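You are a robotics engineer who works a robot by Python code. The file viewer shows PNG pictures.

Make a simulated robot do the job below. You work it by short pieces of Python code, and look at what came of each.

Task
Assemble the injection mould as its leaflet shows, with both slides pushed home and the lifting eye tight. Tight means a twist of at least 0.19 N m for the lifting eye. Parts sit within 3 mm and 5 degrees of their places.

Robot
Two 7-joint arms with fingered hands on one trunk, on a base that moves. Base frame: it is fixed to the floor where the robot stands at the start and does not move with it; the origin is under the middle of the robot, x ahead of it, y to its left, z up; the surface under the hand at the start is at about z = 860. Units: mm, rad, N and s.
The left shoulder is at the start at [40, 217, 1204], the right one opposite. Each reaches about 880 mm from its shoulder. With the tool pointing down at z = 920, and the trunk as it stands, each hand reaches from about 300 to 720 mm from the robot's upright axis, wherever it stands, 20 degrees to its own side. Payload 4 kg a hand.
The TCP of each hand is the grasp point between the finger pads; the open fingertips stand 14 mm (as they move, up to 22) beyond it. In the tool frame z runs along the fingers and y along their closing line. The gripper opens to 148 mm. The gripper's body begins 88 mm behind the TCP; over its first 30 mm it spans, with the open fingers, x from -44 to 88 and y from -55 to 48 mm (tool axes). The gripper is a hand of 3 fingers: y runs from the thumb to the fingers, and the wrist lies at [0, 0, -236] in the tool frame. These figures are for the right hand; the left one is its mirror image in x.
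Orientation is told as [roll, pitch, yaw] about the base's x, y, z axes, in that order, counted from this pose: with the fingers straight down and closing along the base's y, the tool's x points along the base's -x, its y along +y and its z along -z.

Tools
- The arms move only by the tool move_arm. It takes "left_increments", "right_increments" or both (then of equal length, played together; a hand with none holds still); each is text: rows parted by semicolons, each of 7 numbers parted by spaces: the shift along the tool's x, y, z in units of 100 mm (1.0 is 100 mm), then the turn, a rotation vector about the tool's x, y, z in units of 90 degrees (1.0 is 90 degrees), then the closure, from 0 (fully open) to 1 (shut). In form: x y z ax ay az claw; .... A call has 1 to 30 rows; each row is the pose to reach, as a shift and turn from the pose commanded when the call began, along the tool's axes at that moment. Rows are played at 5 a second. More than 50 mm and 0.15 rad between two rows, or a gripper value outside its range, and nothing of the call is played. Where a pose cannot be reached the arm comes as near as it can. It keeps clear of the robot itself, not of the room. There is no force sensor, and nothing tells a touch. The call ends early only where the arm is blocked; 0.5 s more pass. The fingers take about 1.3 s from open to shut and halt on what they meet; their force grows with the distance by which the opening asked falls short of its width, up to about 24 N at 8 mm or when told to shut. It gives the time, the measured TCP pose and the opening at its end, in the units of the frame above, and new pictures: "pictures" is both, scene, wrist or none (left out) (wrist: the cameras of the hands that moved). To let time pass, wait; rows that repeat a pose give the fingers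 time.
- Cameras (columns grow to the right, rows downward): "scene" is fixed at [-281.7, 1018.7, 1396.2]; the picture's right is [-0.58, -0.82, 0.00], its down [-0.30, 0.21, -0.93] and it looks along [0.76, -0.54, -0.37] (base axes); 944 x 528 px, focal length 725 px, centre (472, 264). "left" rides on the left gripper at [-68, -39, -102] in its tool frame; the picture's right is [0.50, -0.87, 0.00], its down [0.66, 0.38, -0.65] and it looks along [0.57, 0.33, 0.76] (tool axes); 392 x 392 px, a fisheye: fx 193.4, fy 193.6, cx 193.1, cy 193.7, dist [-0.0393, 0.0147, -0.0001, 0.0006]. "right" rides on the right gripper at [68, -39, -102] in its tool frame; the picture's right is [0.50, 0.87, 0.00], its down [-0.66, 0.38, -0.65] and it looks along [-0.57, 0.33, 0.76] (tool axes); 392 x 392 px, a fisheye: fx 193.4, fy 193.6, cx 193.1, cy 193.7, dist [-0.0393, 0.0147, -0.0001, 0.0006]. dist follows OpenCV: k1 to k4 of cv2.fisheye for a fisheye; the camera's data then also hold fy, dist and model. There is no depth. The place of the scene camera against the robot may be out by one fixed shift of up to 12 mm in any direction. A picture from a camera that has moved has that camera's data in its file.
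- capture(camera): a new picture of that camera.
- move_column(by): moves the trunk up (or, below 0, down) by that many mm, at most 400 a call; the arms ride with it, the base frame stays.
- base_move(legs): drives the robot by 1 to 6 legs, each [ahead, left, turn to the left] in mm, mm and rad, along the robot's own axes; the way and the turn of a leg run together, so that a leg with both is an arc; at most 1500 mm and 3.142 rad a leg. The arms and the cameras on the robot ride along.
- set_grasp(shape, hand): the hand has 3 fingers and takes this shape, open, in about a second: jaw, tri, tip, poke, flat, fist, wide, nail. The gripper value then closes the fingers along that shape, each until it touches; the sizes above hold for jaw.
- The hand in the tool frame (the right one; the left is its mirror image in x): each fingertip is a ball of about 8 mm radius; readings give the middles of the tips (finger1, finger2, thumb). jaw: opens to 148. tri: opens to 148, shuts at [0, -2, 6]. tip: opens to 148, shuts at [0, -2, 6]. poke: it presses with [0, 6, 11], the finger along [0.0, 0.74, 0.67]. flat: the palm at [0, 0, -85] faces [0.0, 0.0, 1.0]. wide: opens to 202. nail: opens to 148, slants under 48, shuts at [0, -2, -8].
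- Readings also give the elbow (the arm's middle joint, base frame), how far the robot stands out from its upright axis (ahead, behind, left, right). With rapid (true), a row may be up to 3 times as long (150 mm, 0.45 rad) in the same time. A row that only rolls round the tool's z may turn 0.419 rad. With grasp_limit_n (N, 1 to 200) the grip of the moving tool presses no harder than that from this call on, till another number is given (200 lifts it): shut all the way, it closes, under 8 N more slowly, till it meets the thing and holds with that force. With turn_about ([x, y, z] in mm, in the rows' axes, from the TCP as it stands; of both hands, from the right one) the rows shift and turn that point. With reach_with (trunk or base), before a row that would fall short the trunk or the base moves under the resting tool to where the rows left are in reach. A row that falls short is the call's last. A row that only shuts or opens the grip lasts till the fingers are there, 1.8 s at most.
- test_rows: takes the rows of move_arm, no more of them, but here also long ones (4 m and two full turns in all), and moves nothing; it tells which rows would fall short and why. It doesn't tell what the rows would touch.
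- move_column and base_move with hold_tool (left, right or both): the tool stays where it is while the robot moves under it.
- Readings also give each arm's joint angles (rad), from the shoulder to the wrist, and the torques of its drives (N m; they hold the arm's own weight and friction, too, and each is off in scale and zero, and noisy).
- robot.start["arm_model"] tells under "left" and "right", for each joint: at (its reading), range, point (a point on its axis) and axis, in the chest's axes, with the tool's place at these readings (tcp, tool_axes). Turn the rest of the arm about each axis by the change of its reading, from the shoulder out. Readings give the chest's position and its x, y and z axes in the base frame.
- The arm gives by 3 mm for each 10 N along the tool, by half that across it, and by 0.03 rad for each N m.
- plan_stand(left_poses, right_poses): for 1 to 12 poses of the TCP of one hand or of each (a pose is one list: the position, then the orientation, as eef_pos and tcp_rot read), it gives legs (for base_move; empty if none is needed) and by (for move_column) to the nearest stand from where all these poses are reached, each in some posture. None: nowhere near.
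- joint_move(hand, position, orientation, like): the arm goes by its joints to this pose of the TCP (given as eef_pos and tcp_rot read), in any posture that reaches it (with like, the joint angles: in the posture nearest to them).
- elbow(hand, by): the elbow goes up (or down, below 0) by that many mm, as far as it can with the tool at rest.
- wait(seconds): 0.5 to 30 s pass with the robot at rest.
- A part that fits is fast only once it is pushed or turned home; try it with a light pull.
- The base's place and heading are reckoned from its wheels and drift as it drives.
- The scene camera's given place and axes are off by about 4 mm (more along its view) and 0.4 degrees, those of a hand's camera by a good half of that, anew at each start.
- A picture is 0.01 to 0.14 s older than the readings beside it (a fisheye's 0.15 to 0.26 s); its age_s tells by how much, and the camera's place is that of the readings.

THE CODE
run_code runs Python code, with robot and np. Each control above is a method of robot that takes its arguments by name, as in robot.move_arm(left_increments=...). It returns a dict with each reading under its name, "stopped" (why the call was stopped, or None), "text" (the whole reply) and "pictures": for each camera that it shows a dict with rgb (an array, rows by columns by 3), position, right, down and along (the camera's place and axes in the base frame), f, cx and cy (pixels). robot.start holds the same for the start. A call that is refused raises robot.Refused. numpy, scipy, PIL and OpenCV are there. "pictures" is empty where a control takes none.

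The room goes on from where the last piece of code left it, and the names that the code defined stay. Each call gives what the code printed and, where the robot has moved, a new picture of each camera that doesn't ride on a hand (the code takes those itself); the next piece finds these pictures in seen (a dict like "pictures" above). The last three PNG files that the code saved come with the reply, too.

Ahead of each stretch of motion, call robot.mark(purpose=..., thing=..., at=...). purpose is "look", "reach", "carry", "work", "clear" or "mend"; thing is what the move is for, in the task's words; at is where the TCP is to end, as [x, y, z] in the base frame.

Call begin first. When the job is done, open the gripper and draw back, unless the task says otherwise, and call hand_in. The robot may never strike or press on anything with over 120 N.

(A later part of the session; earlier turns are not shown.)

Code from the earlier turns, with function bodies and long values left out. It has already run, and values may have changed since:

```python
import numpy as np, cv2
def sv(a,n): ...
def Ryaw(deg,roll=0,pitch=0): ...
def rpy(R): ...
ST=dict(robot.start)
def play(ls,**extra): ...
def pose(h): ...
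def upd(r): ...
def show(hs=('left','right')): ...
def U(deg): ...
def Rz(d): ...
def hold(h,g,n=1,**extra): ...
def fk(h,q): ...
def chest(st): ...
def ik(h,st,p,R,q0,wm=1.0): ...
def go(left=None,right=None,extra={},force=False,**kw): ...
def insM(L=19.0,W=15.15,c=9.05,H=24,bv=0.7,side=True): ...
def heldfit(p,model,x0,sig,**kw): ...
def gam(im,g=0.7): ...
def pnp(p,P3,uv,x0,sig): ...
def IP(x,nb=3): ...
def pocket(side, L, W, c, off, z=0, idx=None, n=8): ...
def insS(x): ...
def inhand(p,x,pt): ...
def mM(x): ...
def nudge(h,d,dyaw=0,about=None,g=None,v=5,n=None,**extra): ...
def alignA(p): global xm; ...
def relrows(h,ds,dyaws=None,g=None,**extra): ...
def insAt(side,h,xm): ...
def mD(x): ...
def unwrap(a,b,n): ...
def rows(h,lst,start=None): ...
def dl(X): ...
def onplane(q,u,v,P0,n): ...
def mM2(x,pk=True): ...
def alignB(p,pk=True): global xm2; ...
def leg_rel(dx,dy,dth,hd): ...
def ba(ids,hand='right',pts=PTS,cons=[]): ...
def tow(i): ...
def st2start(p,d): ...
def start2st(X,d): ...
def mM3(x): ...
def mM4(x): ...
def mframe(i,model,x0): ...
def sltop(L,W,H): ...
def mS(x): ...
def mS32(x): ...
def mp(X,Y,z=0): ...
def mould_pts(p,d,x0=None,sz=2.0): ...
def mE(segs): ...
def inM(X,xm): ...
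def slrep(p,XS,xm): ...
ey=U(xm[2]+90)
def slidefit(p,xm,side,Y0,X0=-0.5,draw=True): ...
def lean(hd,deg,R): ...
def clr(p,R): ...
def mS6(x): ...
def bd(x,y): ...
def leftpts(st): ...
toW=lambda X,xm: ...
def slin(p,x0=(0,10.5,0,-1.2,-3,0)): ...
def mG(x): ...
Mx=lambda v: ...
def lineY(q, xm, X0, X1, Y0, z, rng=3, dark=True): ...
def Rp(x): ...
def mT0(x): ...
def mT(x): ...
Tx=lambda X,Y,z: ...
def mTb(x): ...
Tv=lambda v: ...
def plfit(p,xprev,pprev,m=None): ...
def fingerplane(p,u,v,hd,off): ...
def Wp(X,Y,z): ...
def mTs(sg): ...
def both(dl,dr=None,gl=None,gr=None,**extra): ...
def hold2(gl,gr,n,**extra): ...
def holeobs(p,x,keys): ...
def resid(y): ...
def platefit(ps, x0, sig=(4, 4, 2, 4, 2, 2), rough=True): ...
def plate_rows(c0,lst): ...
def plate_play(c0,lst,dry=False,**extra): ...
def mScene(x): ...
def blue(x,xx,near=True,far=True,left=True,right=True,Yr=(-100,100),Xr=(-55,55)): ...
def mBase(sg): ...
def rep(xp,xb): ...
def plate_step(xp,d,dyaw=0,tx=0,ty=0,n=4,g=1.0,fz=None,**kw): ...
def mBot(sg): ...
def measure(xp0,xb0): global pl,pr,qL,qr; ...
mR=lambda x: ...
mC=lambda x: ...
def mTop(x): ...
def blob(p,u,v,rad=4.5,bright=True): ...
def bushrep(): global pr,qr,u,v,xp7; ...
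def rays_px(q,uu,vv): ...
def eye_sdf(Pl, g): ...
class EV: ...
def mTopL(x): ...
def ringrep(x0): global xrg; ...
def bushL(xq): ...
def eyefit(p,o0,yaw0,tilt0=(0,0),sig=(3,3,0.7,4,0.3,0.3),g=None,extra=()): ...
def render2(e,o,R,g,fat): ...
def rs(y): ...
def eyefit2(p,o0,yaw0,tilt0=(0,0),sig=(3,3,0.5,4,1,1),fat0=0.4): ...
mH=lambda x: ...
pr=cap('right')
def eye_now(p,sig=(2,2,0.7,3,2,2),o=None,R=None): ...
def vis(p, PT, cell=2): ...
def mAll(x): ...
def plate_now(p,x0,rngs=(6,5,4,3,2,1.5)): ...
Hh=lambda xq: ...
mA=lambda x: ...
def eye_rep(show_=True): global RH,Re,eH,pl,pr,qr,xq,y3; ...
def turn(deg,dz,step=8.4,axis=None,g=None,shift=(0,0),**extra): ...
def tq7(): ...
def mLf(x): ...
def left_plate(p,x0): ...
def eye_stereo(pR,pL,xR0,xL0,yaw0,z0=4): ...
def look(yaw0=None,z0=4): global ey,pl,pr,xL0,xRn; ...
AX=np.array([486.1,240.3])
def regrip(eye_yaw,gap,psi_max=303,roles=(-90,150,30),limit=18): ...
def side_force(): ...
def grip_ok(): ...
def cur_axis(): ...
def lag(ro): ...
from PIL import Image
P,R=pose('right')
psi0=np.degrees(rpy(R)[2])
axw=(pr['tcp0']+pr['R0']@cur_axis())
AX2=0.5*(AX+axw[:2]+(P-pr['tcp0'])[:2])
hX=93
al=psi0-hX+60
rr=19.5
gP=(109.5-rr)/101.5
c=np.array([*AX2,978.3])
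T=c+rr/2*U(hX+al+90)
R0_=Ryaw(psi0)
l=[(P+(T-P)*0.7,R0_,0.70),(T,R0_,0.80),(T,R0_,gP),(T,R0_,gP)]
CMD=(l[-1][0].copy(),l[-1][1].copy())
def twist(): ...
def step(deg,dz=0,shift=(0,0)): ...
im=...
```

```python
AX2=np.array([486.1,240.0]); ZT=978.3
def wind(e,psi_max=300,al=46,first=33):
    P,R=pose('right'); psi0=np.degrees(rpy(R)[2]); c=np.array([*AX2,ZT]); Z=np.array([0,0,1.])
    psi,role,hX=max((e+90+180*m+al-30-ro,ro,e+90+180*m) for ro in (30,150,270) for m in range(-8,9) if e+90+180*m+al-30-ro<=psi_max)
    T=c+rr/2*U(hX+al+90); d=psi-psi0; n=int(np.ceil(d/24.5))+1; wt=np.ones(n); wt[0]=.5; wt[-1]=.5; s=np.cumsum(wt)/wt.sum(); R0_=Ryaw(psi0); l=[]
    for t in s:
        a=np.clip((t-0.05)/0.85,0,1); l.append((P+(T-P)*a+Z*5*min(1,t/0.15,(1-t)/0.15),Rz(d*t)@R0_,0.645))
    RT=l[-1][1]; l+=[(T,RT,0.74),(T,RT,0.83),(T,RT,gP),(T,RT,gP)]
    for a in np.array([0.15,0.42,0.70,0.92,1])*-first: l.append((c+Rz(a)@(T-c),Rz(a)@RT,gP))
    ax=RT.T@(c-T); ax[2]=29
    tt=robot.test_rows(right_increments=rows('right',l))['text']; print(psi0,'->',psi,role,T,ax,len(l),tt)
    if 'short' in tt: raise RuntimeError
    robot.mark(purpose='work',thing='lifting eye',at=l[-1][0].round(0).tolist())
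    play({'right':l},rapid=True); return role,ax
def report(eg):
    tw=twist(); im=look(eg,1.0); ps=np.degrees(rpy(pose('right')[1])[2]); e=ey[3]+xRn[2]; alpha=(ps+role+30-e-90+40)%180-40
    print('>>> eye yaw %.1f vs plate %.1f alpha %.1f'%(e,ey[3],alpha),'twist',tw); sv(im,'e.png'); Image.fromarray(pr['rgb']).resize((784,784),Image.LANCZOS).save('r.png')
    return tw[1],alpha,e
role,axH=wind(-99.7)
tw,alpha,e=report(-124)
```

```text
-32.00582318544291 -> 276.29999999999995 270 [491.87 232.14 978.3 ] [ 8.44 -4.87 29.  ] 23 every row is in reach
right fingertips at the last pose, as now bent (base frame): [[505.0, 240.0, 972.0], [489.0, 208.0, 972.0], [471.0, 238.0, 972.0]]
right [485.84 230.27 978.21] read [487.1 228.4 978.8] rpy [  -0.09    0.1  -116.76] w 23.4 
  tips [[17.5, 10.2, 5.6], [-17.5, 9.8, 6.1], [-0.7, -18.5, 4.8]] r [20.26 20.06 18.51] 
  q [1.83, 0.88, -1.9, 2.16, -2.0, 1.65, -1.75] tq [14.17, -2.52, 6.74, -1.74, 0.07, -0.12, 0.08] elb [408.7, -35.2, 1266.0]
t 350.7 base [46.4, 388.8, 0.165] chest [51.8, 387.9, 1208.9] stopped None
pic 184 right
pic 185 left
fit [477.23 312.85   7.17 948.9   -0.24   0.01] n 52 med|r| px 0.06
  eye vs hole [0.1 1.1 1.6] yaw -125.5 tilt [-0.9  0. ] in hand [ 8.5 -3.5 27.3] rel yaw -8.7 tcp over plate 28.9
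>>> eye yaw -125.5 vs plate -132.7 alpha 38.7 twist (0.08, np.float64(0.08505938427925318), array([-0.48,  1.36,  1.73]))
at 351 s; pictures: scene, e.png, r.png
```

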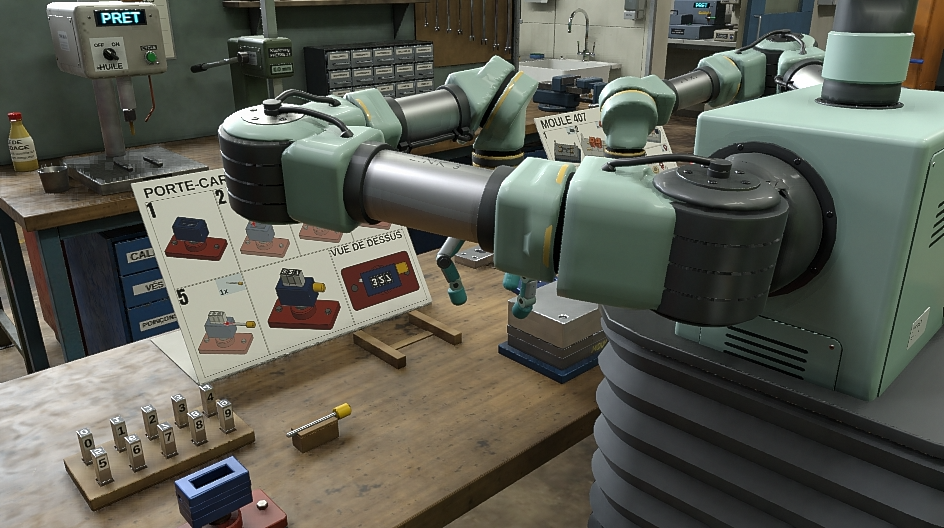

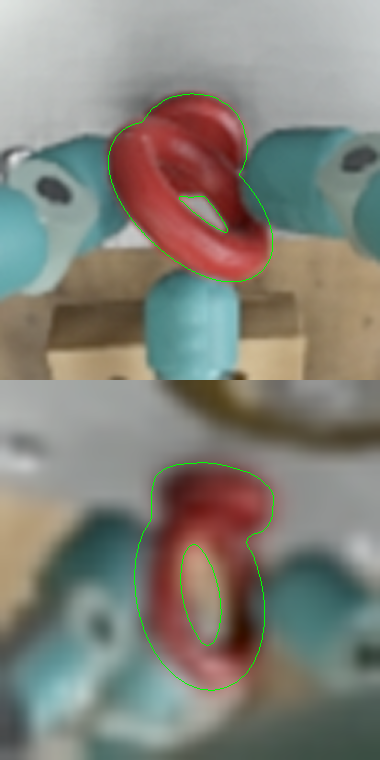

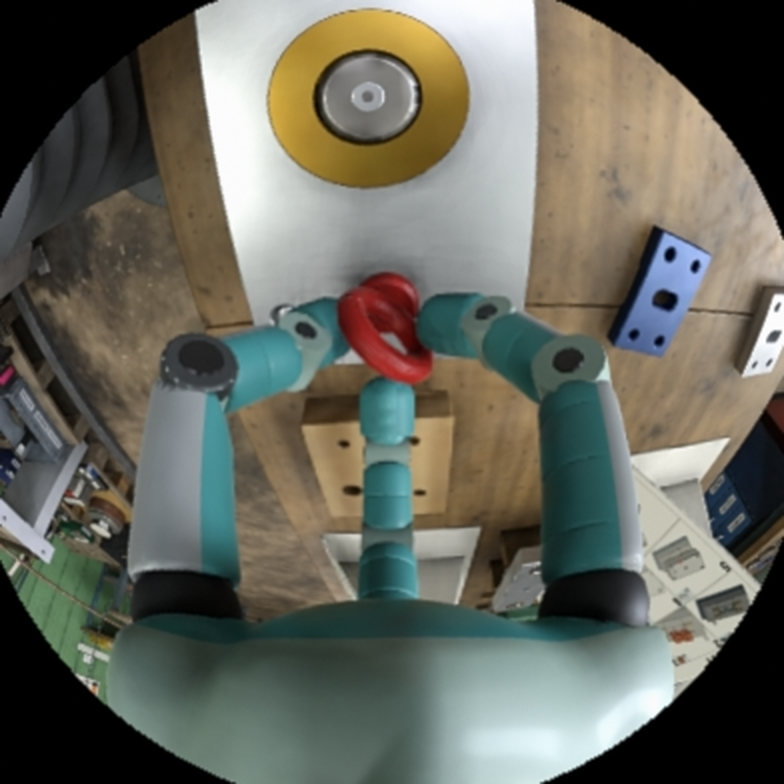

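```python
robot.mark(purpose='work',thing='lifting eye',at=[478,240,978])
for k in range(12):
    q7=ST['right_joint angles'][6]; room=np.degrees(2.95-q7)
    if room<8: break
    d=min(25,room)
    P,R=pose('right'); ax=axH.copy(); off=(P+R@ax)[:2]-AX2; F=side_force()
    sh=np.clip(-0.3*off*(np.linalg.norm(off)>1.5),-0.6,0.6)
    turn(-d,-0.08,axis=ax,step=8.4,shift=tuple(sh))
    tw,alpha,e=report(e-d)
    if tw>0.14 or alpha<31: break
```

```text
-152.1 tilt [-0.1 -0.8] in hand [ 8.6 -4.  26.3] rel yaw -10.2 tcp over plate 28.5
>>> eye yaw -152.1 vs plate -158.5 alpha 40.2 twist (0.08, np.float64(0.08337211374700662), array([-0.25,  0.38, -2.76]))
right [479.34 233.6  978.71] read [479.8 231.7 978.1] rpy [   0.14   -0.01 -166.84] w 21.6 
  tips [[17.4, 9.9, 6.6], [-17.5, 9.8, 6.1], [0.0, -19.6, 6.7]] r [20.02 20.06 19.6 ] 
  q [1.77, 0.89, -1.81, 2.19, -2.05, 1.72, -0.88] tq [12.96, -1.71, 6.71, -1.26, -0.32, -0.1, 0.09] elb [410.6, -38.9, 1253.8]
t 353.1 base [46.3, 388.8, 0.165] chest [50.7, 388.8, 1208.1] stopped None
pic 188 right
pic 189 left
fit [478.28 313.87   7.1  949.81  -0.21   0.03] n 62 med|r| px 0.10
  eye vs hole [-1.2 -0.3  0.7] yaw -178.7 tilt [-0.3 -0. ] in hand [ 8.2 -3.7 28. ] rel yaw -11.9 tcp over plate 28.6
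>>> eye yaw -178.7 vs plate -185.8 alpha 41.9 twist (0.09, np.float64(0.08420466189602235), array([ 1.01,  0.09, -2.43]))
right [478.85 237.61 976.41] read [478.2 235.1 978.2] rpy [ -0.08   0.29 168.24] w 21.5 
  tips [[16.4, 11.3, 5.4], [-17.5, 9.8, 6.1], [0.0, -19.6, 6.7]] r [19.92 20.06 19.6 ] 
  q [1.72, 0.89, -1.74, 2.2, -2.08, 1.77, -0.45] tq [12.94, -0.23, 6.58, -2.03, -0.4, -0.04, 0.09] elb [412.2, -38.6, 1242.8]
t 354.3 base [46.3, 388.8, 0.165] chest [50.4, 389.0, 1208.1] stopped None
pic 190 right
pic 191 left
fit [479.07 313.14   7.13 947.65  -0.22   0.21] n 96 med|r| px 0.19
  eye vs hole [-0.7  0.9  1.9] yaw -203.4 tilt [ 1. -1.] in hand [ 8.1 -3.6 26.6] rel yaw -11.6 tcp over plate 28.5
>>> eye yaw -203.4 vs plate -210.5 alpha 41.6 twist (0.09, np.float64(0.083392935437457), array([ 1.28, -0.49, -2.6 ]))
right [477.75 241.06 977.09] read [477.1 240.2 977.4] rpy [  0.02   0.36 143.18] w 22.5 
  tips [[18.5, 9.8, 6.2], [-17.5, 9.8, 6.1], [0.0, -19.6, 6.7]] r [20.94 20.06 19.6 ] 
  q [1.67, 0.88, -1.68, 2.2, -2.12, 1.83, -0.01] tq [12.71, -1.03, 6.64, -0.84, -0.19, 0.07, 0.08] elb [415.6, -33.8, 1231.4]
t 355.5 base [46.4, 388.8, 0.165] chest [50.7, 389.0, 1208.1] stopped None
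pic 192 right
pic 193 left
fit [478.9  311.72   7.03 949.08  -0.22   0.43] n 111 med|r| px 0.22
  eye vs hole [-0.2  1.2  2. ] yaw -225.5 tilt [ 0.2 -0.3] in hand [ 9.5 -4.  25.8] rel yaw -8.7 tcp over plate 27.7
>>> eye yaw -225.5 vs plate -232.5 alpha 38.7 twist (0.08, np.float64(0.07635413125868437), array([ 0.38, -0.49, -2.69]))
right [477.72 245.1  976.3 ] read [477.8 244.4 976.8] rpy [  0.07   0.13 118.33] w 22.5 
  tips [[17.0, 9.6, 6.0], [-17.5, 9.8, 6.1], [-0.5, -20.1, 6.4]] r [19.52 20.06 20.11] 
  q [1.62, 0.87, -1.61, 2.19, -2.15, 1.88, 0.39] tq [13.5, -0.59, 6.77, -1.43, -0.18, 0.04, 0.07] elb [420.0, -32.4, 1224.9]
t 356.7 base [46.4, 388.8, 0.165] chest [50.8, 388.9, 1208.1] stopped None
pic 194 right
pic 195 left
fit [476.48 312.34   7.2  948.73  -0.38   0.14] n 103 med|r| px 0.16
  eye vs hole [-0.6  1.6  0.6] yaw -252.2 tilt [ 0.5 -0.6] in hand [ 8.5 -3.9 26.4] rel yaw -10.6 tcp over plate 27.1
>>> eye yaw -252.2 vs plate -259.4 alpha 40.6 twist (0.07, np.float64(0.06935578056073258), array([ 0.36, -0.29, -0.47]))
right [481.25 247.1  977.45] read [481.5 247.2 976.8] rpy [-0.13  0.31 93.11] w 22.2 
  tips [[17.0, 9.6, 6.0], [-17.5, 9.8, 6.1], [-0.5, -20.1, 6.4]] r [19.52 20.06 20.11] 
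  q [1.57, 0.86, -1.55, 2.18, -2.2, 1.94, 0.8] tq [13.64, -0.26, 7.1, -1.29, -0.06, -0.22, 0.08] elb [423.7, -24.8, 1209.3]
t 358.0 base [46.4, 388.8, 0.165] chest [50.8, 388.8, 1208.1] stopped None
pic 196 right
pic 197 left
fit [476.39 311.53   6.89 949.13   0.05   0.19] n 79 med|r| px 0.18
  eye vs hole [-0.4  1.7  0.7] yaw -276.3 tilt [0.1 0. ] in hand [ 8.4 -3.1 27.7] rel yaw -9.4 tcp over plate 28.4
>>> eye yaw -276.3 vs plate -283.2 alpha 39.4 twist (0.08, np.float64(0.08826693078597092), array([ 0.02,  1.68, -0.07]))
right [486.84 247.85 976.32] read [487.  248.9 977.2] rpy [ 0.15  0.15 68.19] w 21.4 
  tips [[17.0, 9.6, 6.0], [-17.5, 9.8, 6.1], [1.0, -18.7, 5.7]] r [19.52 20.06 18.73] 
  q [1.52, 0.85, -1.48, 2.15, -2.24, 2.0, 1.19] tq [13.85, 0.03, 7.08, -0.99, -0.26, -0.01, 0.09] elb [422.6, -25.5, 1200.7]
t 359.1 base [46.4, 388.8, 0.165] chest [50.9, 388.8, 1208.1] stopped None
pic 198 right
pic 199 left
fit [477.76 311.52   6.98 948.09   0.12   0.03] n 120 med|r| px 0.23
  eye vs hole [0.1 1.8 0.6] yaw -303.6 tilt [-0.4 -0.4] in hand [ 8.2 -3.4 27.8] rel yaw -11.8 tcp over plate 28.4
>>> eye yaw -303.6 vs plate -310.6 alpha 41.8 twist (0.09, np.float64(0.09567692023838202), array([ 0.69, -0.33,  0.29]))
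right [489.2  247.51 977.06] read [490.5 249.  976.9] rpy [-0.11  0.31 43.1 ] w 21.7 
  tips [[17.8, 8.6, 5.2], [-17.5, 9.8, 6.1], [0.0, -20.3, 6.5]] r [19.77 20.06 20.3 ] 
  q [1.47, 0.84, -1.41, 2.14, -2.29, 2.07, 1.58] tq [13.67, 0.19, 7.09, -1.11, -0.27, -0.1, 0.09] elb [424.0, -23.3, 1188.1]
t 360.3 base [46.4, 388.8, 0.165] chest [50.9, 388.7, 1208.1] stopped None
pic 200 right
pic 201 left
fit [477.79 311.67   5.81 949.12   0.12   0.14] n 81 med|r| px 0.16
  eye vs hole [0.3 1.3 1. ] yaw -327.8 tilt [-0.7 -0.4] in hand [ 8.7 -4.1 27.2] rel yaw -10.9 tcp over plate 28.1
>>> eye yaw -327.8 vs plate -333.6 alpha 40.9 twist (0.09, np.float64(0.09544673950414169), array([ 0.79,  0.16, -0.31]))
right [492.76 247.55 976.33] read [493.2 246.9 976.8] rpy [ 0.07  0.44 18.24] w 23.1 
  tips [[17.6, 8.7, 5.5], [-17.5, 9.8, 6.1], [0.3, -18.7, 6.1]] r [19.63 20.06 18.7 ] 
  q [1.41, 0.84, -1.34, 2.12, -2.34, 2.14, 1.95] tq [14.05, 0.42, 7.27, -1.07, -0.48, -0.28, 0.09] elb [425.9, -21.7, 1173.6]
t 361.4 base [46.3, 388.8, 0.165] chest [50.6, 388.6, 1208.1] stopped None
pic 202 right
pic 203 left
fit [477.53 314.12   6.16 948.07   0.06  -0.26] n 95 med|r| px 0.17
  eye vs hole [0.3 1.2 0.8] yaw -354.0 tilt [-0.2  0.4] in hand [ 8.4 -4.4 27.6] rel yaw -12.2 tcp over plate 28.3
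>>> eye yaw -354.0 vs plate -360.1 alpha 42.2 twist (0.09, np.float64(0.10071688871868059), array([1.74, 0.36, 0.12]))
right [495.95 244.22 975.88] read [495.5 243.  977.1] rpy [-0.12  0.55 -6.89] w 21.1 
  tips [[17.6, 8.7, 5.5], [-17.5, 9.8, 6.1], [0.5, -18.6, 6.5]] r [19.63 20.06 18.61] 
  q [1.35, 0.83, -1.26, 2.11, -2.4, 2.21, 2.33] tq [13.65, 1.14, 6.8, -0.75, -0.48, -0.24, 0.07] elb [421.3, -20.5, 1160.8]
t 362.5 base [46.4, 388.8, 0.165] chest [50.5, 388.8, 1208.1] stopped None
pic 204 right
pic 205 left
fit [477.56 314.12   6.96 948.51   0.27   0.2 ] n 107 med|r| px 0.19
  eye vs hole [-0.2  0.8  1. ] yaw -378.7 tilt [-0.1 -0.2] in hand [ 8.7 -4.8 26.8] rel yaw -11.8 tcp over plate 27.7
>>> eye yaw -378.7 vs plate -385.6 alpha 41.8 twist (0.07, np.float64(0.07727899831921797), array([ 1.71, -0.01, -0.89]))
right [496.7  242.74 975.23] read [497.3 239.5 975.6] rpy [  0.29   0.49 -31.66] w 22.5 
  tips [[16.1, 11.2, 6.8], [-17.5, 9.8, 6.1], [0.0, -19.5, 6.2]] r [19.61 20.06 19.5 ] 
  q [1.29, 0.84, -1.18, 2.12, -2.47, 2.28, 2.7] tq [13.08, 2.4, 6.56, -0.64, -0.12, 0.19, 0.08] elb [417.4, -24.3, 1146.0]
t 363.7 base [46.4, 388.8, 0.165] chest [50.9, 388.9, 1208.1] stopped None
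pic 206 right
pic 207 left
fit [479.24 317.19   5.33 948.34   0.16   0.11] n 94 med|r| px 0.25
  eye vs hole [ 0.6 -0.1 -0.5] yaw -401.9 tilt [-0.4 -0. ] in hand [ 8.  -5.5 27.7] rel yaw -10.2 tcp over plate 27.1
>>> eye yaw -401.9 vs plate -407.2 alpha 40.2 twist (0.08, np.float64(0.09287686310750631), array([-0.08, -1.24, -1.21]))
right [496.78 238.53 975.37] read [497.5 236.7 975.3] rpy [  0.31   0.04 -46.38] w 22.7 
  tips [[15.7, 9.6, 4.6], [-17.5, 9.8, 6.1], [0.5, -19.3, 6.0]] r [18.4  20.06 19.31] 
  q [1.26, 0.83, -1.13, 2.13, -2.52, 2.34, 2.92] tq [13.3, 1.69, 6.38, 0.12, 0.14, 0.19, 0.09] elb [416.4, -21.8, 1142.2]
t 364.6 base [46.4, 388.8, 0.165] chest [51.2, 388.9, 1208.1] stopped None
pic 208 right
pic 209 left
fit [478.47 315.44   6.54 947.81  -0.15  -0.07] n 79 med|r| px 0.23
  eye vs hole [ 0.5 -0.3 -0.1] yaw -416.7 tilt [-0.6 -0.1] in hand [ 7.9 -5.3 27.5] rel yaw -10.3 tcp over plate 27.4
>>> eye yaw -416.7 vs plate -423.2 alpha 40.3 twist (0.09, np.float64(0.0889985964671869), array([-0.99,  0.23, -0.23]))
at 365 s; pictures: scene, e.png, r.png
```

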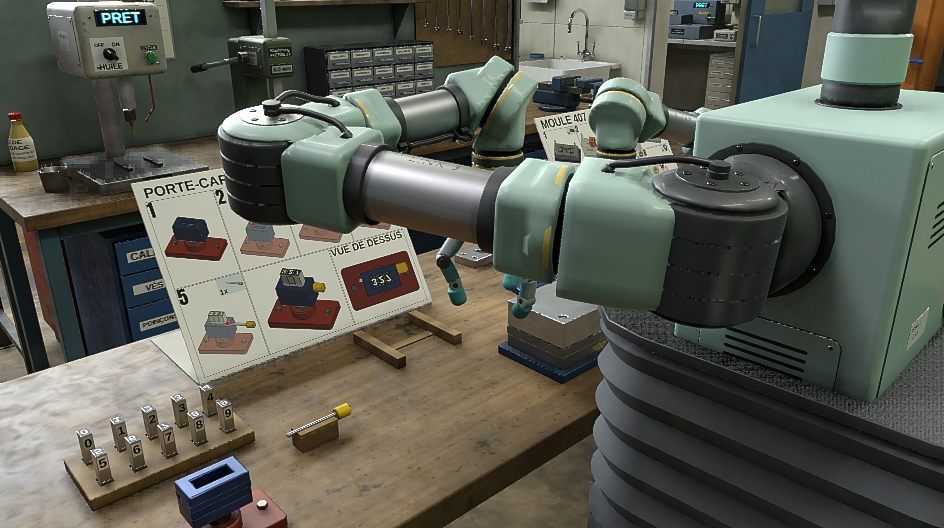

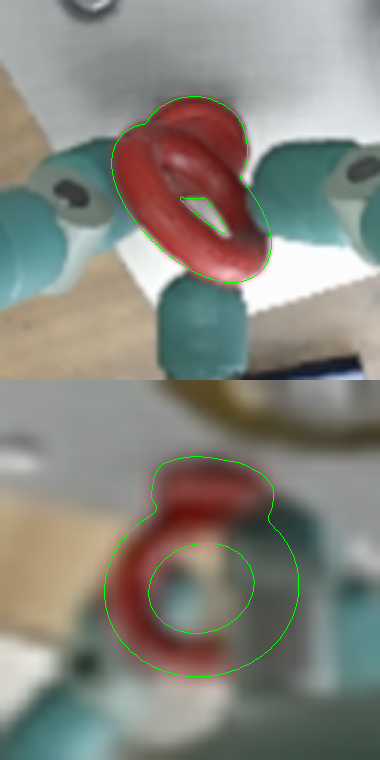

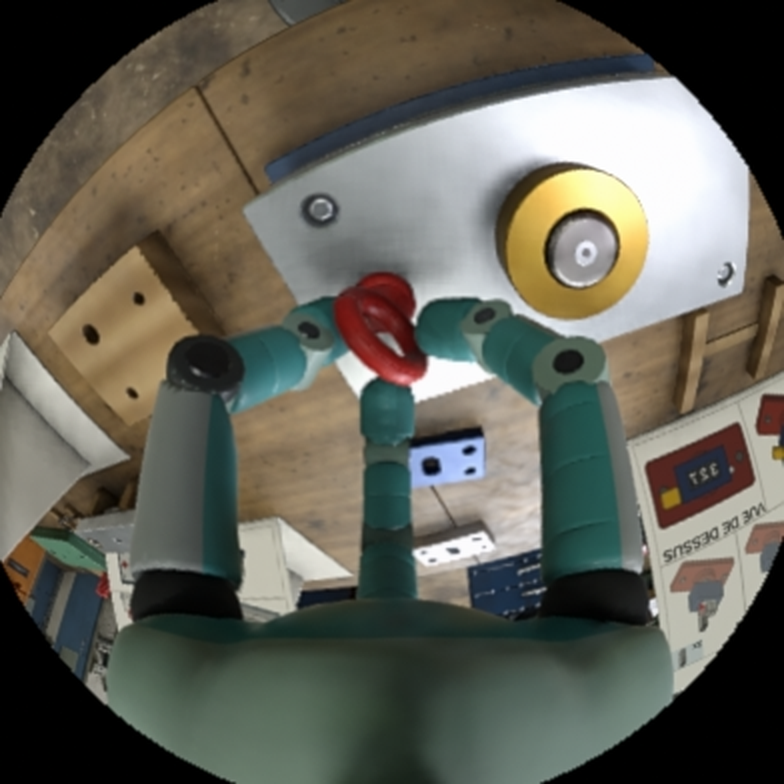

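```python
import io, contextlib
ZT=977.6
role,axH=wind(e)
tw,alpha,e=report(e-27)
def run_on(nmax=12,dmax=25):
    global tw,alpha,e
    for k in range(nmax):
        if tw>0.14 or alpha<32: break
        q7=ST['right_joint angles'][6]; room=np.degrees(2.95-q7)
        if room<8: break
        d=min(dmax,room)
        P,R=pose('right'); off=(P+R@axH)[:2]-AX2
        sh=np.clip(-0.3*off*(np.linalg.norm(off)>1.5),-0.6,0.6)
        buf=io.StringIO()
        with contextlib.redirect_stdout(buf):
            turn(-d,-0.05,axis=axH,step=8.4,shift=tuple(sh))
            tw,alpha,e=report(e-d)
        print('psi %.0f e %.1f alpha %.1f twist %.3f gap %.1f'%(np.degrees(rpy(pose('right')[1])[2]),e,alpha,tw,ey[2]),side_force(),ST['right_fingertips'],ST['stopped'])
robot.mark(purpose='work',thing='lifting eye',at=[486,240,977])
run_on()
```

```text
-46.38389575983753 -> 259.3177138127506 150 [476.52 241.81 977.6 ] [-0.    9.75 29.  ] 23 every row is in reach
right fingertips at the last pose, as now bent (base frame): [[496.0, 249.0, 974.0], [473.0, 225.0, 973.0], [464.0, 257.0, 973.0]]
right [477.33 247.87 978.87] read [478.4 246.  978.5] rpy [  -0.42   -0.05 -133.4 ] w 23.6 
  tips [[16.6, 10.0, 6.2], [-18.1, 11.0, 5.9], [0.5, -19.3, 6.0]] r [19.38 21.18 19.31] 
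  q [1.8, 0.85, -1.84, 2.18, -2.01, 1.68, -1.41] tq [12.86, -1.54, 6.38, -1.17, 0.05, 0.03, 0.01] elb [418.8, -23.0, 1261.1]
t 371.2 base [46.4, 388.8, 0.165] chest [51.4, 388.7, 1208.1] stopped None
pic 210 right
pic 211 left
fit [478.27 315.09   7.33 949.26  -0.2    0.01] n 52 med|r| px 0.05
  eye vs hole [-0.6 -1.  -0.7] yaw -442.5 tilt [0.3 1.7] in hand [ 1.  13.3 30. ] rel yaw 50.9 tcp over plate 29.3
>>> eye yaw -442.5 vs plate -449.8 alpha 39.1 twist (0.01, np.float64(0.009508639066198685), array([-0.56,  0.45, -1.76]))
psi -158 e -470.4 alpha 42.0 twist 0.091 gap 0.2 [ 0.86 -1.61 -0.67] [[17.0, 8.4, 5.8], [-17.6, 9.2, 5.4], [0.5, -19.3, 6.0]] None
psi 176 e -495.1 alpha 41.5 twist -0.007 gap 2.4 [-0.74 -1.29  1.5 ] [[16.7, 10.0, 5.8], [-17.6, 9.2, 5.4], [0.5, -19.3, 6.0]] None
psi 151 e -519.9 alpha 41.0 twist 0.058 gap 2.2 [-1.79 -3.42  2.06] [[15.9, 8.1, 4.7], [-16.3, 9.9, 4.8], [0.5, -19.3, 6.0]] None
psi 126 e -546.9 alpha 43.0 twist 0.078 gap 0.8 [-2.76 -1.75 -1.85] [[16.7, 9.6, 5.3], [-16.3, 9.9, 4.8], [0.5, -19.3, 6.0]] None
psi 101 e -570.6 alpha 41.8 twist 0.099 gap 1.8 [-2.41 -0.67 -1.14] [[16.7, 9.6, 5.3], [-18.1, 10.3, 5.9], [0.5, -19.3, 6.0]] None
psi 76 e -582.1 alpha 28.3 twist 0.155 gap 0.1 [-1.63  1.43 -1.98] [[17.9, 6.9, 6.1], [-18.6, 11.9, 7.4], [0.5, -19.3, 6.0]] None
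at 379 s; pictures: scene, e.png, r.png
```

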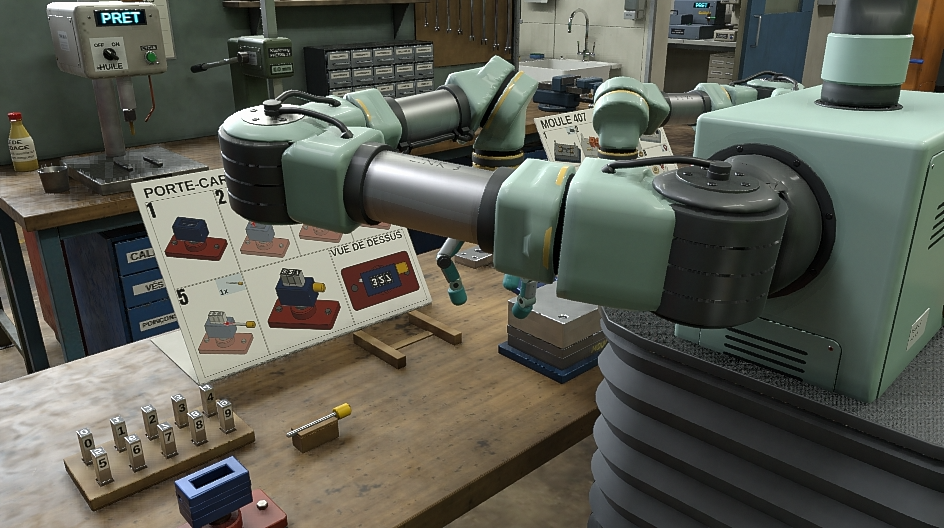

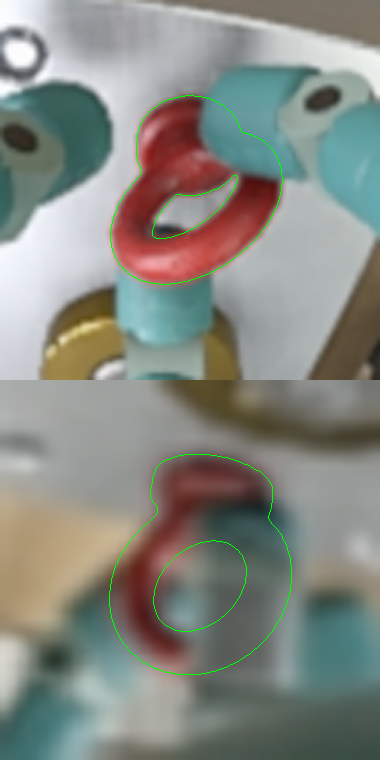

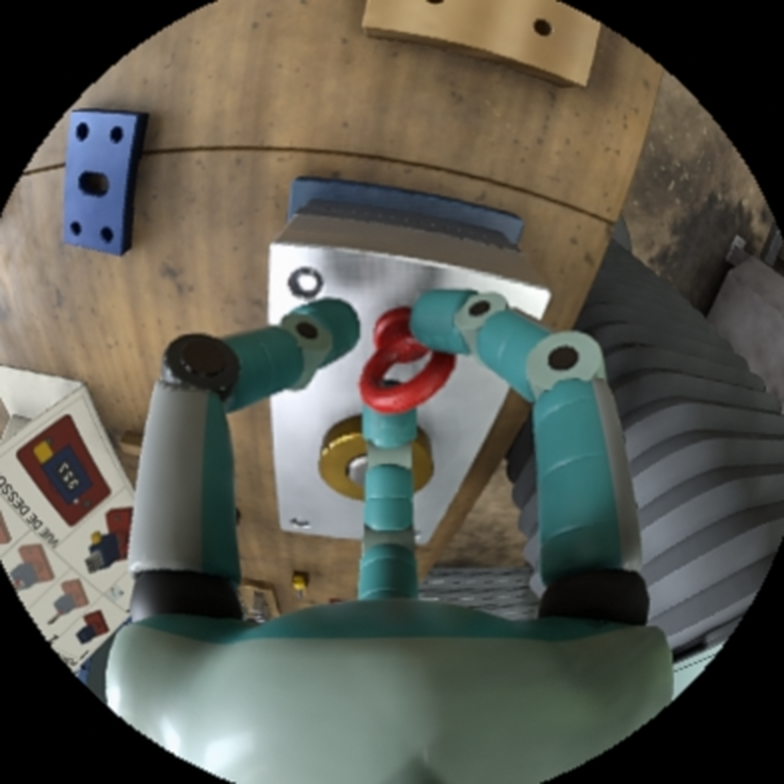

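```python
def tighten(d,r_new=None):
    global axH,rr,gP,tw,alpha,e
    P,R=pose('right'); sh=np.zeros(3); ax0=axH.copy()
    if r_new is not None:
        u=axH*[1,1,0]; u/=np.linalg.norm(u); dl=(rr-r_new)/2; sh=Rz(-d)@R@(u*dl); axH=axH-u*dl; rr=r_new; gP=(109.5-rr)/101.5
    turn(-d,0,axis=ax0,step=4.2,g=gP,shift=tuple(sh[:2]))
    tw,alpha,e=report(e-d*0.4)
robot.mark(purpose='work',thing='lifting eye',at=pose('right')[0].round(0).tolist())
tighten(8,16.5)
```

```text
right [492.31 235.07 975.74] read [492.2 233.7 978. ] rpy [-0.49  0.03 68.53] w 15.8 
  tips [[14.5, 1.2, 4.9], [-12.9, 12.2, 5.9], [-0.2, -16.4, 5.8]] r [14.55 17.76 16.4 ] 
  q [1.53, 0.88, -1.49, 2.15, -2.23, 1.99, 1.15] tq [12.58, -0.83, 6.72, -0.99, -0.03, -0.25, 0.12] elb [416.5, -35.0, 1201.8]
t 380.2 base [46.3, 388.8, 0.165] chest [50.3, 387.9, 1205.9] stopped None
pic 224 right
pic 225 left
fit [477.94 312.16   6.96 948.57  -0.01  -0.1 ] n 112 med|r| px 0.18
  eye vs hole [-0.   1.3 -0.2] yaw -579.5 tilt [-0.3  0.4] in hand [-1.8  6.7 27.3] rel yaw 72.0 tcp over plate 27.2
>>> eye yaw -579.5 vs plate -586.4 alpha 18.0 twist (0.12, np.float64(0.10735985093725185), array([ 0.03,  2.01, -2.96]))
at 380 s; pictures: scene, e.png, r.png
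```

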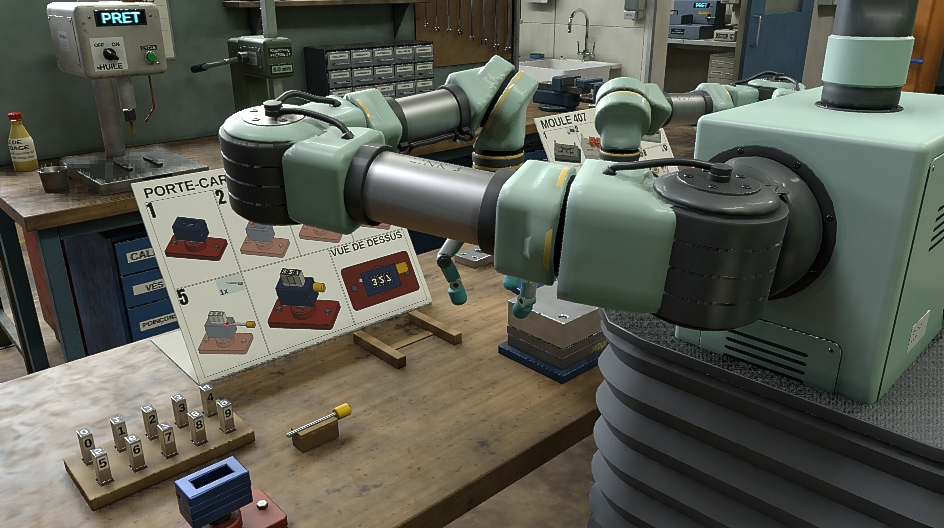

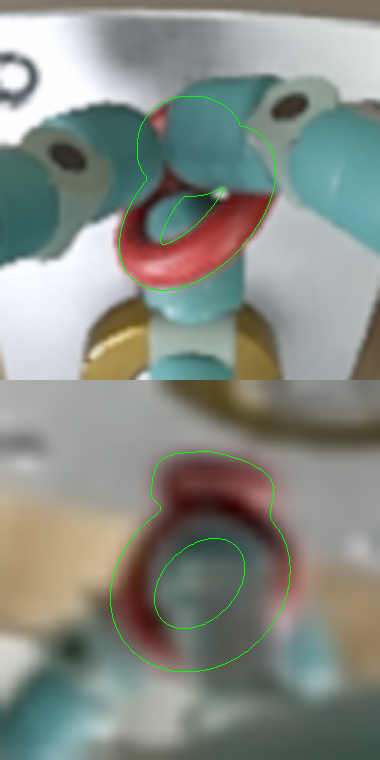

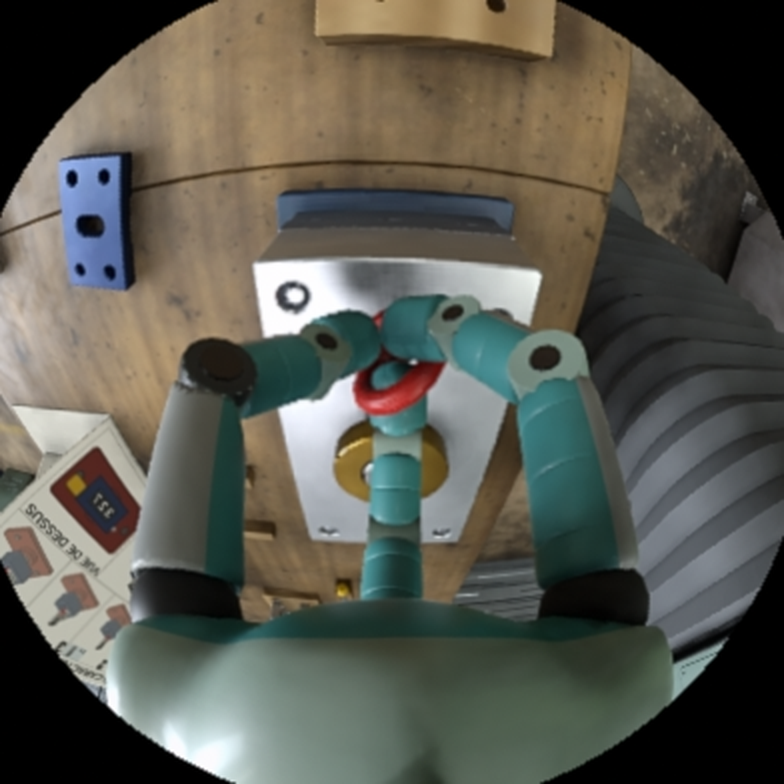

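```python
robot.mark(purpose='work',thing='lifting eye',at=pose('right')[0].round(0).tolist())
tighten(16,19.5)
print(ST['right_joint torques'])
```

```text
right [491.15 235.42 978.1 ] read [489.6 235.2 978. ] rpy [-0.16  0.07 52.34] w 24.1 
  tips [[17.0, 17.4, 7.5], [-19.6, 12.6, 6.9], [0.6, -20.0, 5.9]] r [24.33 23.3  20.01] 
  q [1.5, 0.89, -1.44, 2.15, -2.26, 2.03, 1.4] tq [14.13, 2.82, 6.69, -1.96, -1.04, 0.38, 0.04] elb [415.5, -35.5, 1190.1]
t 381.6 base [46.3, 388.9, 0.165] chest [50.7, 389.5, 1205.5] stopped None
pic 226 right
pic 227 left
fit [476.75 313.32   6.89 949.32   0.36  -0.02] n 96 med|r| px 0.12
  eye vs hole [-0.2  2.  -0.1] yaw -584.8 tilt [ 0.8 -0.3] in hand [-0.8  7.9 29.3] rel yaw 82.8 tcp over plate 29.3
>>> eye yaw -584.8 vs plate -591.7 alpha 7.2 twist (0.04, np.float64(0.05541638155676269), array([ 3.2 , -5.95,  0.09]))
[14.13, 2.82, 6.69, -1.96, -1.04, 0.38, 0.04]
at 382 s; pictures: scene, e.png, r.png
```

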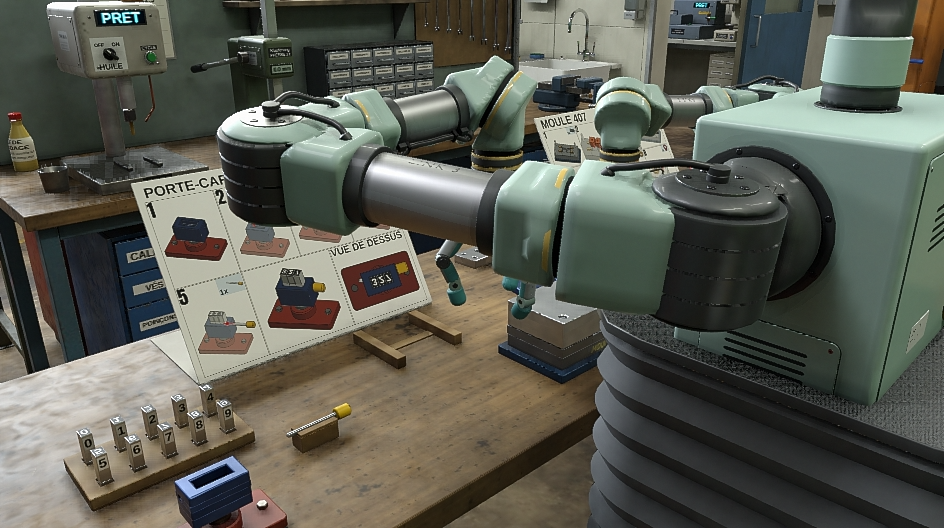

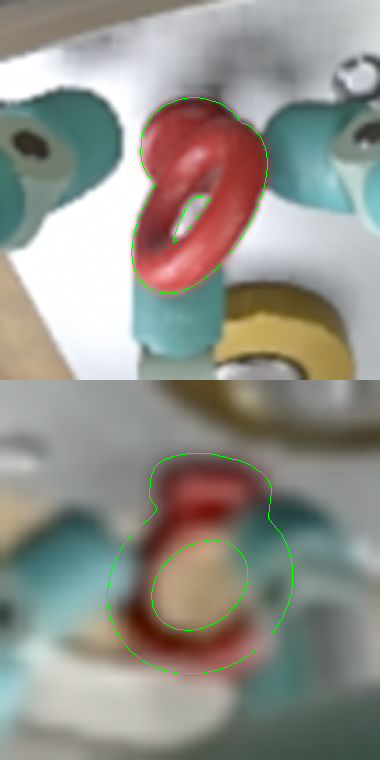

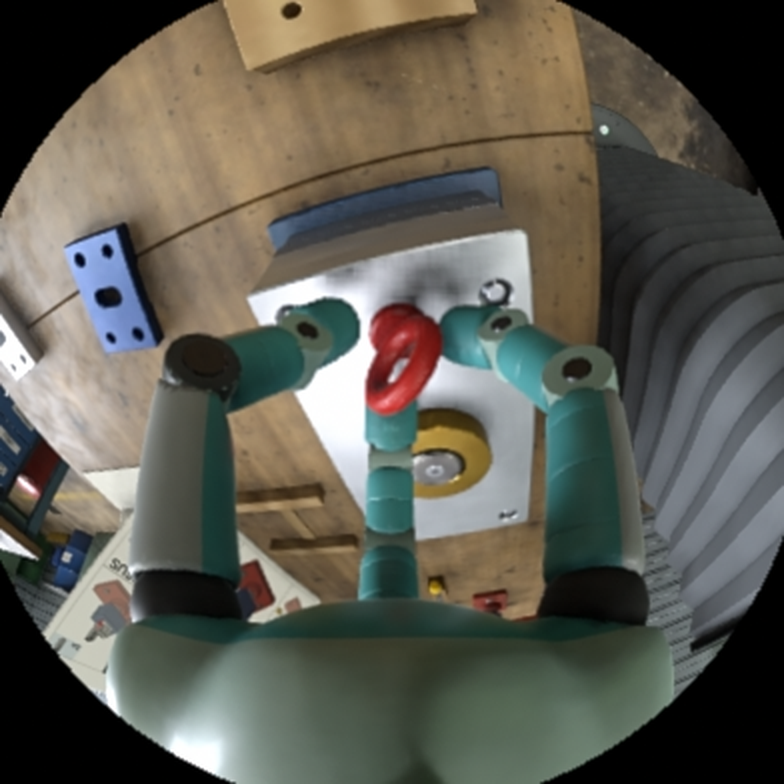

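```python
P,R=pose('right'); psi0=np.degrees(rpy(R)[2]); F=side_force()
AX2=np.array([486.1,239.7]); hX=(e+90)%360; print('hX',hX)
psiT=hX-180-3; c=np.array([*AX2,978.3])
ball=c+13.5*U(hX)-11*U(hX-90); T=ball+35*U(psiT+90)
defl=np.array([-F[0],-F[1],0])*0.25      # the arm springs back by this when the load goes
Tc=T+defl; gO=(109.5-40)/101.5
l=[]
for t,g in [(0.12,0.76),(0.40,gO),(0.72,gO),(0.94,gO),(1,gO)]:
    l.append((P+(Tc-P)*t,Ryaw(psi0+(psiT-psi0)*t),g))
print(T,robot.test_rows(right_increments=rows('right',l))['text'])
robot.mark(purpose='work',thing='lifting eye',at=T.round(0).tolist())
play({'right':l})
tw,alpha,e=report(e)
ah=cur_axis(); ps=np.degrees(rpy(pose('right')[1])[2]); rel=(e+90-(ps+180)+90)%180-90
print('axis in hand',ah,'tube in hand',ah[:2]+14.7*np.array([np.cos(np.radians(rel)),-np.sin(np.radians(rel))]),'rel',rel)
```

```text
hX 225.16790658601155
[460.89 248.31 978.3 ] every row is in reach
right fingertips at the last pose, as now bent (base frame): [[437.0, 249.0, 971.0], [467.0, 270.0, 971.0], [474.0, 233.0, 973.0]]
right [459.99 246.57 977.28] read [460.1 245.9 978.8] rpy [-0.12  0.12 42.46] w 63.2 
  tips [[34.4, 19.7, 5.9], [-35.3, 20.1, 5.5], [0.6, -39.1, 5.5]] r [39.64 40.62 39.1 ] 
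  q [1.46, 0.86, -1.4, 2.25, -2.28, 2.09, 1.67] tq [12.74, 0.61, 6.45, -0.59, -0.04, 0.15, 0.04] elb [418.5, -27.7, 1184.6]
t 383.1 base [46.4, 388.8, 0.165] chest [50.0, 388.7, 1206.8] stopped None
pic 228 right
pic 229 left
fit [475.33 313.9    6.95 947.6    0.28  -0.07] n 96 med|r| px 0.11
  eye vs hole [ 0.8  1.2 -1.1] yaw -582.9 tilt [0.8 0.3] in hand [-14.7 -21.2  31.2] rel yaw -85.3 tcp over plate 30.0
>>> eye yaw -582.9 vs plate -589.8 alpha -4.7 twist (0.04, np.float64(0.02482594280801327), array([-0.23, -0.52, -2.31]))
axis in hand [-14.02 -21.48  31.16] tube in hand [  0.63 -22.68] rel 4.682272592361755
at 383 s; pictures: scene, e.png, r.png
```

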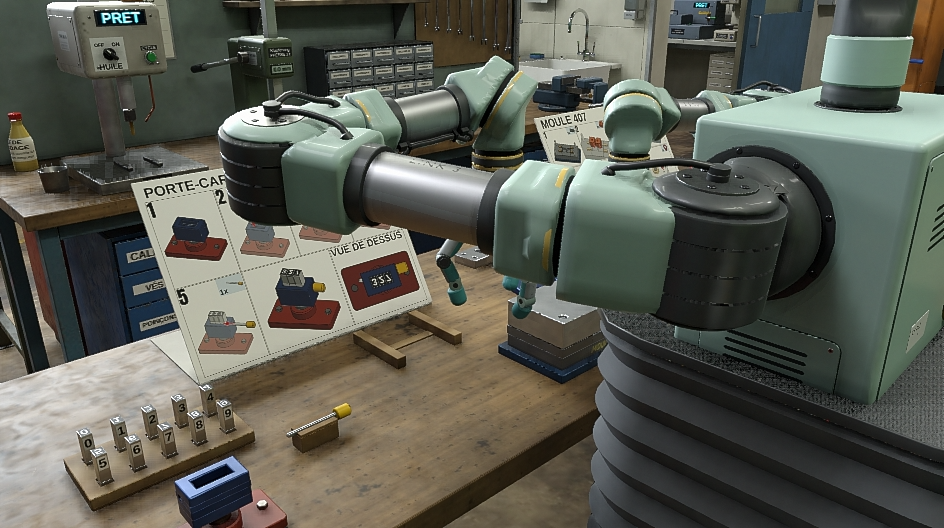

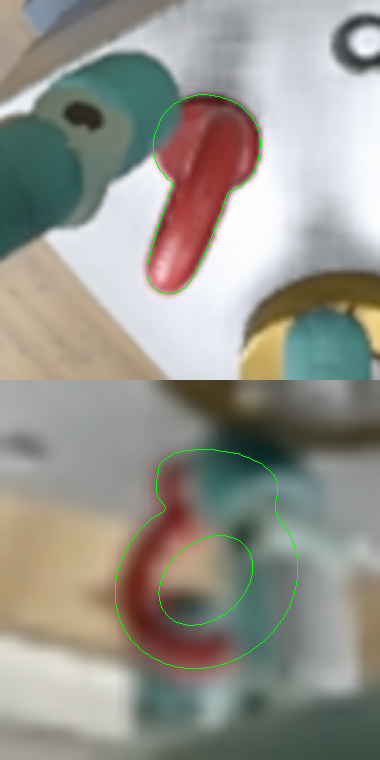

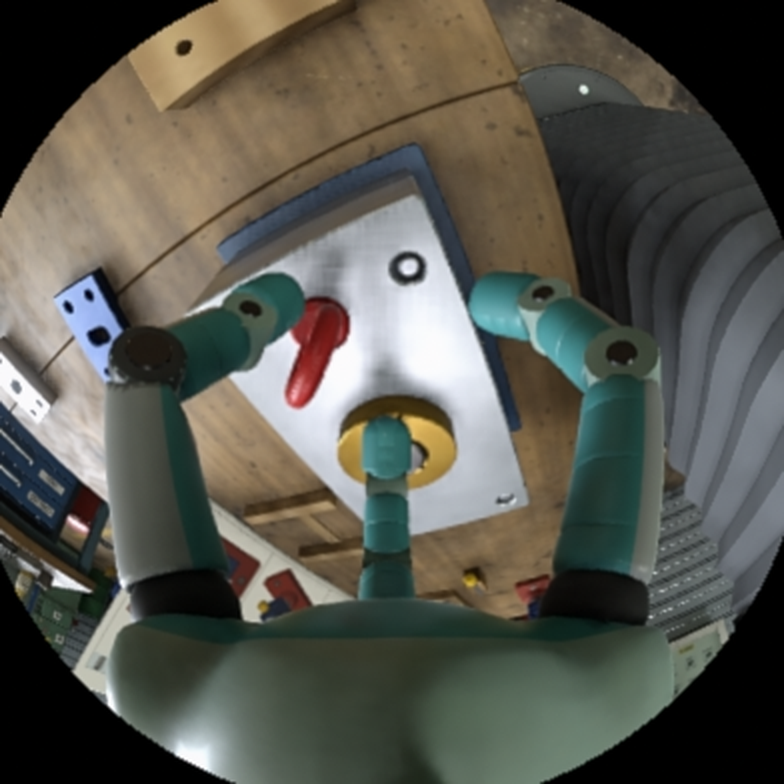

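```python
robot.mark(purpose='work',thing='lifting eye',at=pose('right')[0].round(0).tolist())
hold('right',1.0,10,grasp_limit_n=18)
tw,alpha,e=report(e-5)
def axis_twist():
    F=side_force(); t=np.array(ST['right_fingertips'][2]); P,R=pose('right'); b=(P+R@t)[:2]; ah=cur_axis(); a=(P+R@ah)[:2]; r_=(b-a)/1000
    return 'F',F,'|F|',np.hypot(*F[:2]),'thumb-axis',r_*1000,'cw twist by thumb',r_[1]*F[0]-r_[0]*F[1]
print(axis_twist())
```

```text
right [463.24 242.69 977.72] read [461.9 242.9 976.8] rpy [-0.12  0.08 41.92] w 18.8 
  tips [[2.4, -8.9, 4.3], [-6.2, -6.9, 3.8], [0.0, -28.1, 4.3]] r [ 9.22  9.28 28.1 ] 
  q [1.46, 0.87, -1.4, 2.25, -2.29, 2.09, 1.68] tq [12.2, -2.4, 6.52, 1.26, 1.57, -0.22, -0.01] elb [422.7, -29.1, 1184.7]
t 388.8 base [46.4, 388.8, 0.165] chest [53.1, 387.5, 1206.9] stopped None
pic 230 right
pic 231 left
fit [475.78 312.57   7.24 949.74   0.22  -0.06] n 69 med|r| px 0.16
  eye vs hole [ 0.4  2.  -0.7] yaw -584.6 tilt [-0.1 -0.5] in hand [-14.9 -16.6  28.9] rel yaw -86.5 tcp over plate 28.3
>>> eye yaw -584.6 vs plate -591.9 alpha -3.5 twist (-0.01, np.float64(0.1515931610653122), array([-6.87,  7.97, -0.46]))
('F', array([-6.87,  7.97, -0.46]), '|F|', np.float64(10.519470711104132), 'thumb-axis', array([ -3.39, -17.44]), 'cw twist by thumb', np.float64(0.14678062785297402))
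at 389 s; pictures: scene, e.png, r.png
```

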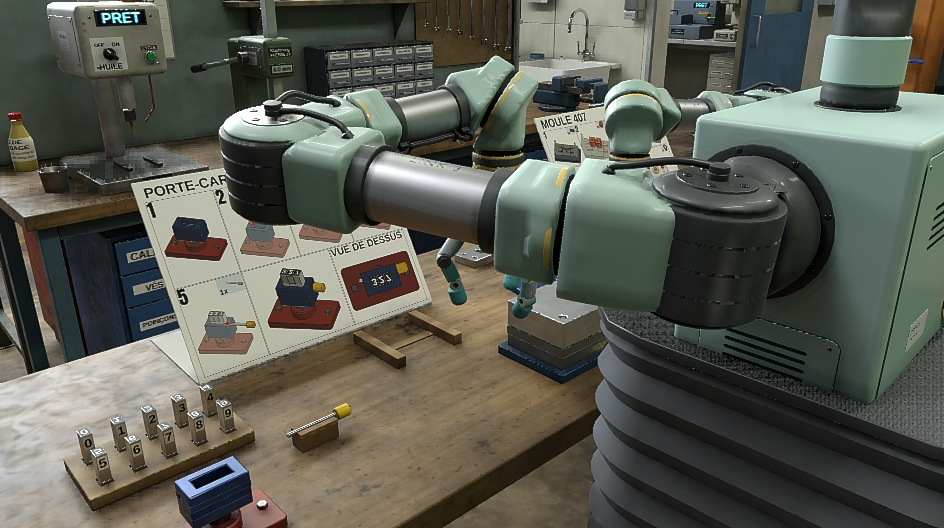

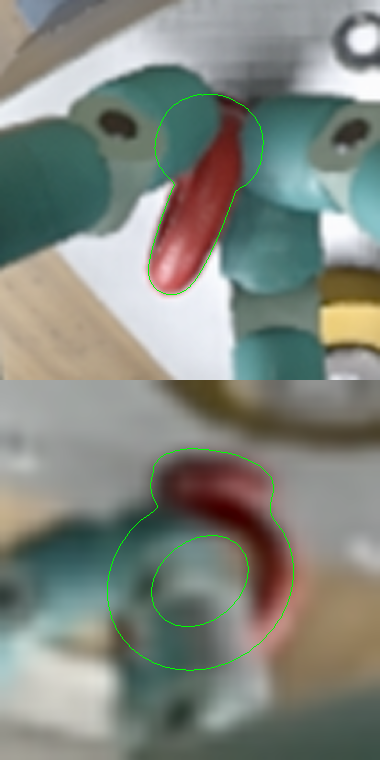

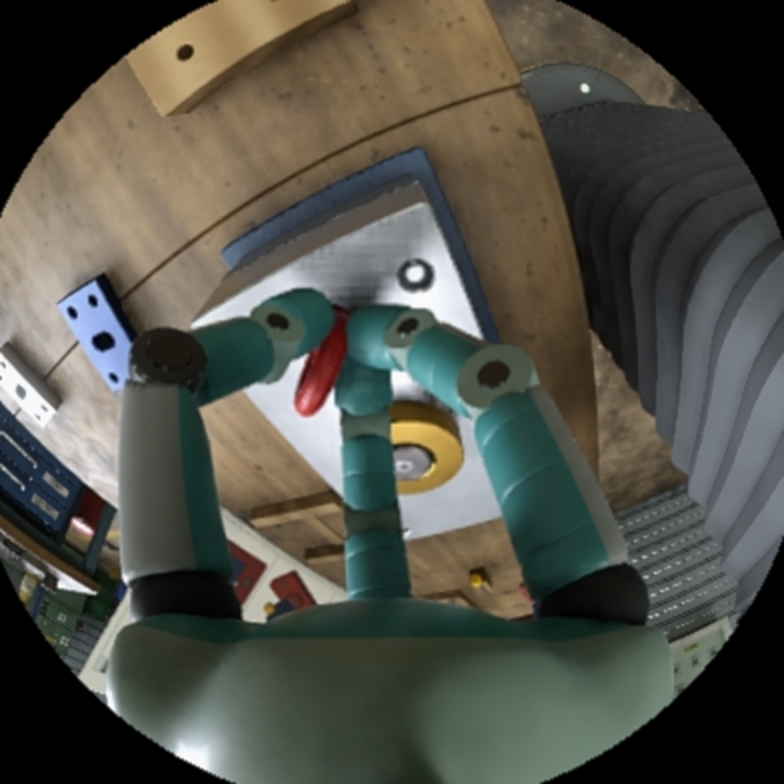

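```python
robot.mark(purpose='work',thing='lifting eye',at=(pose('right')[0]+7*pose('right')[1][:,1]).round(0).tolist())
r=robot.move_arm(right_increments='0 0.02 0 0 0 0 1; 0 0.045 0 0 0 0 1; 0 0.07 0 0 0 0 1; 0 0.07 0 0 0 0 1',grasp_limit_n=200); upd(r); show(['right'])
tw,alpha,e=report(e-3); print(axis_twist())
```

```text
right [460.49 245.8  977.82] read [461.1 244.7 977.9] rpy [-0.31 -0.02 41.54] w 18.7 
  tips [[2.8, -11.4, 2.6], [-6.1, -8.6, 4.7], [-1.1, -29.2, 4.6]] r [11.74 10.54 29.22] 
  q [1.46, 0.86, -1.39, 2.26, -2.29, 2.09, 1.7] tq [11.28, -5.83, 7.21, 2.85, 2.46, -0.79, -0.05] elb [423.0, -26.4, 1185.3]
t 389.8 base [46.4, 388.7, 0.165] chest [53.7, 385.2, 1207.9] stopped None
pic 232 right
pic 233 left
fit [475.14 314.8    6.9  949.56   0.2   -0.17] n 71 med|r| px 0.18
  eye vs hole [ 0.4  1.5 -0.5] yaw -588.9 tilt [-0.  -0.6] in hand [-15.3 -18.6  29.1] rel yaw 89.5 tcp over plate 28.5
>>> eye yaw -588.9 vs plate -595.8 alpha 0.5 twist (-0.05, np.float64(0.2654537495369272), array([-10.81,  14.89,  -1.34]))
('F', array([-10.81,  14.89,  -1.34]), '|F|', np.float64(18.404590978326983), 'thumb-axis', array([ -3.64, -16.48]), 'cw twist by thumb', np.float64(0.23232663484355037))
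at 390 s; pictures: scene, e.png, r.png
```

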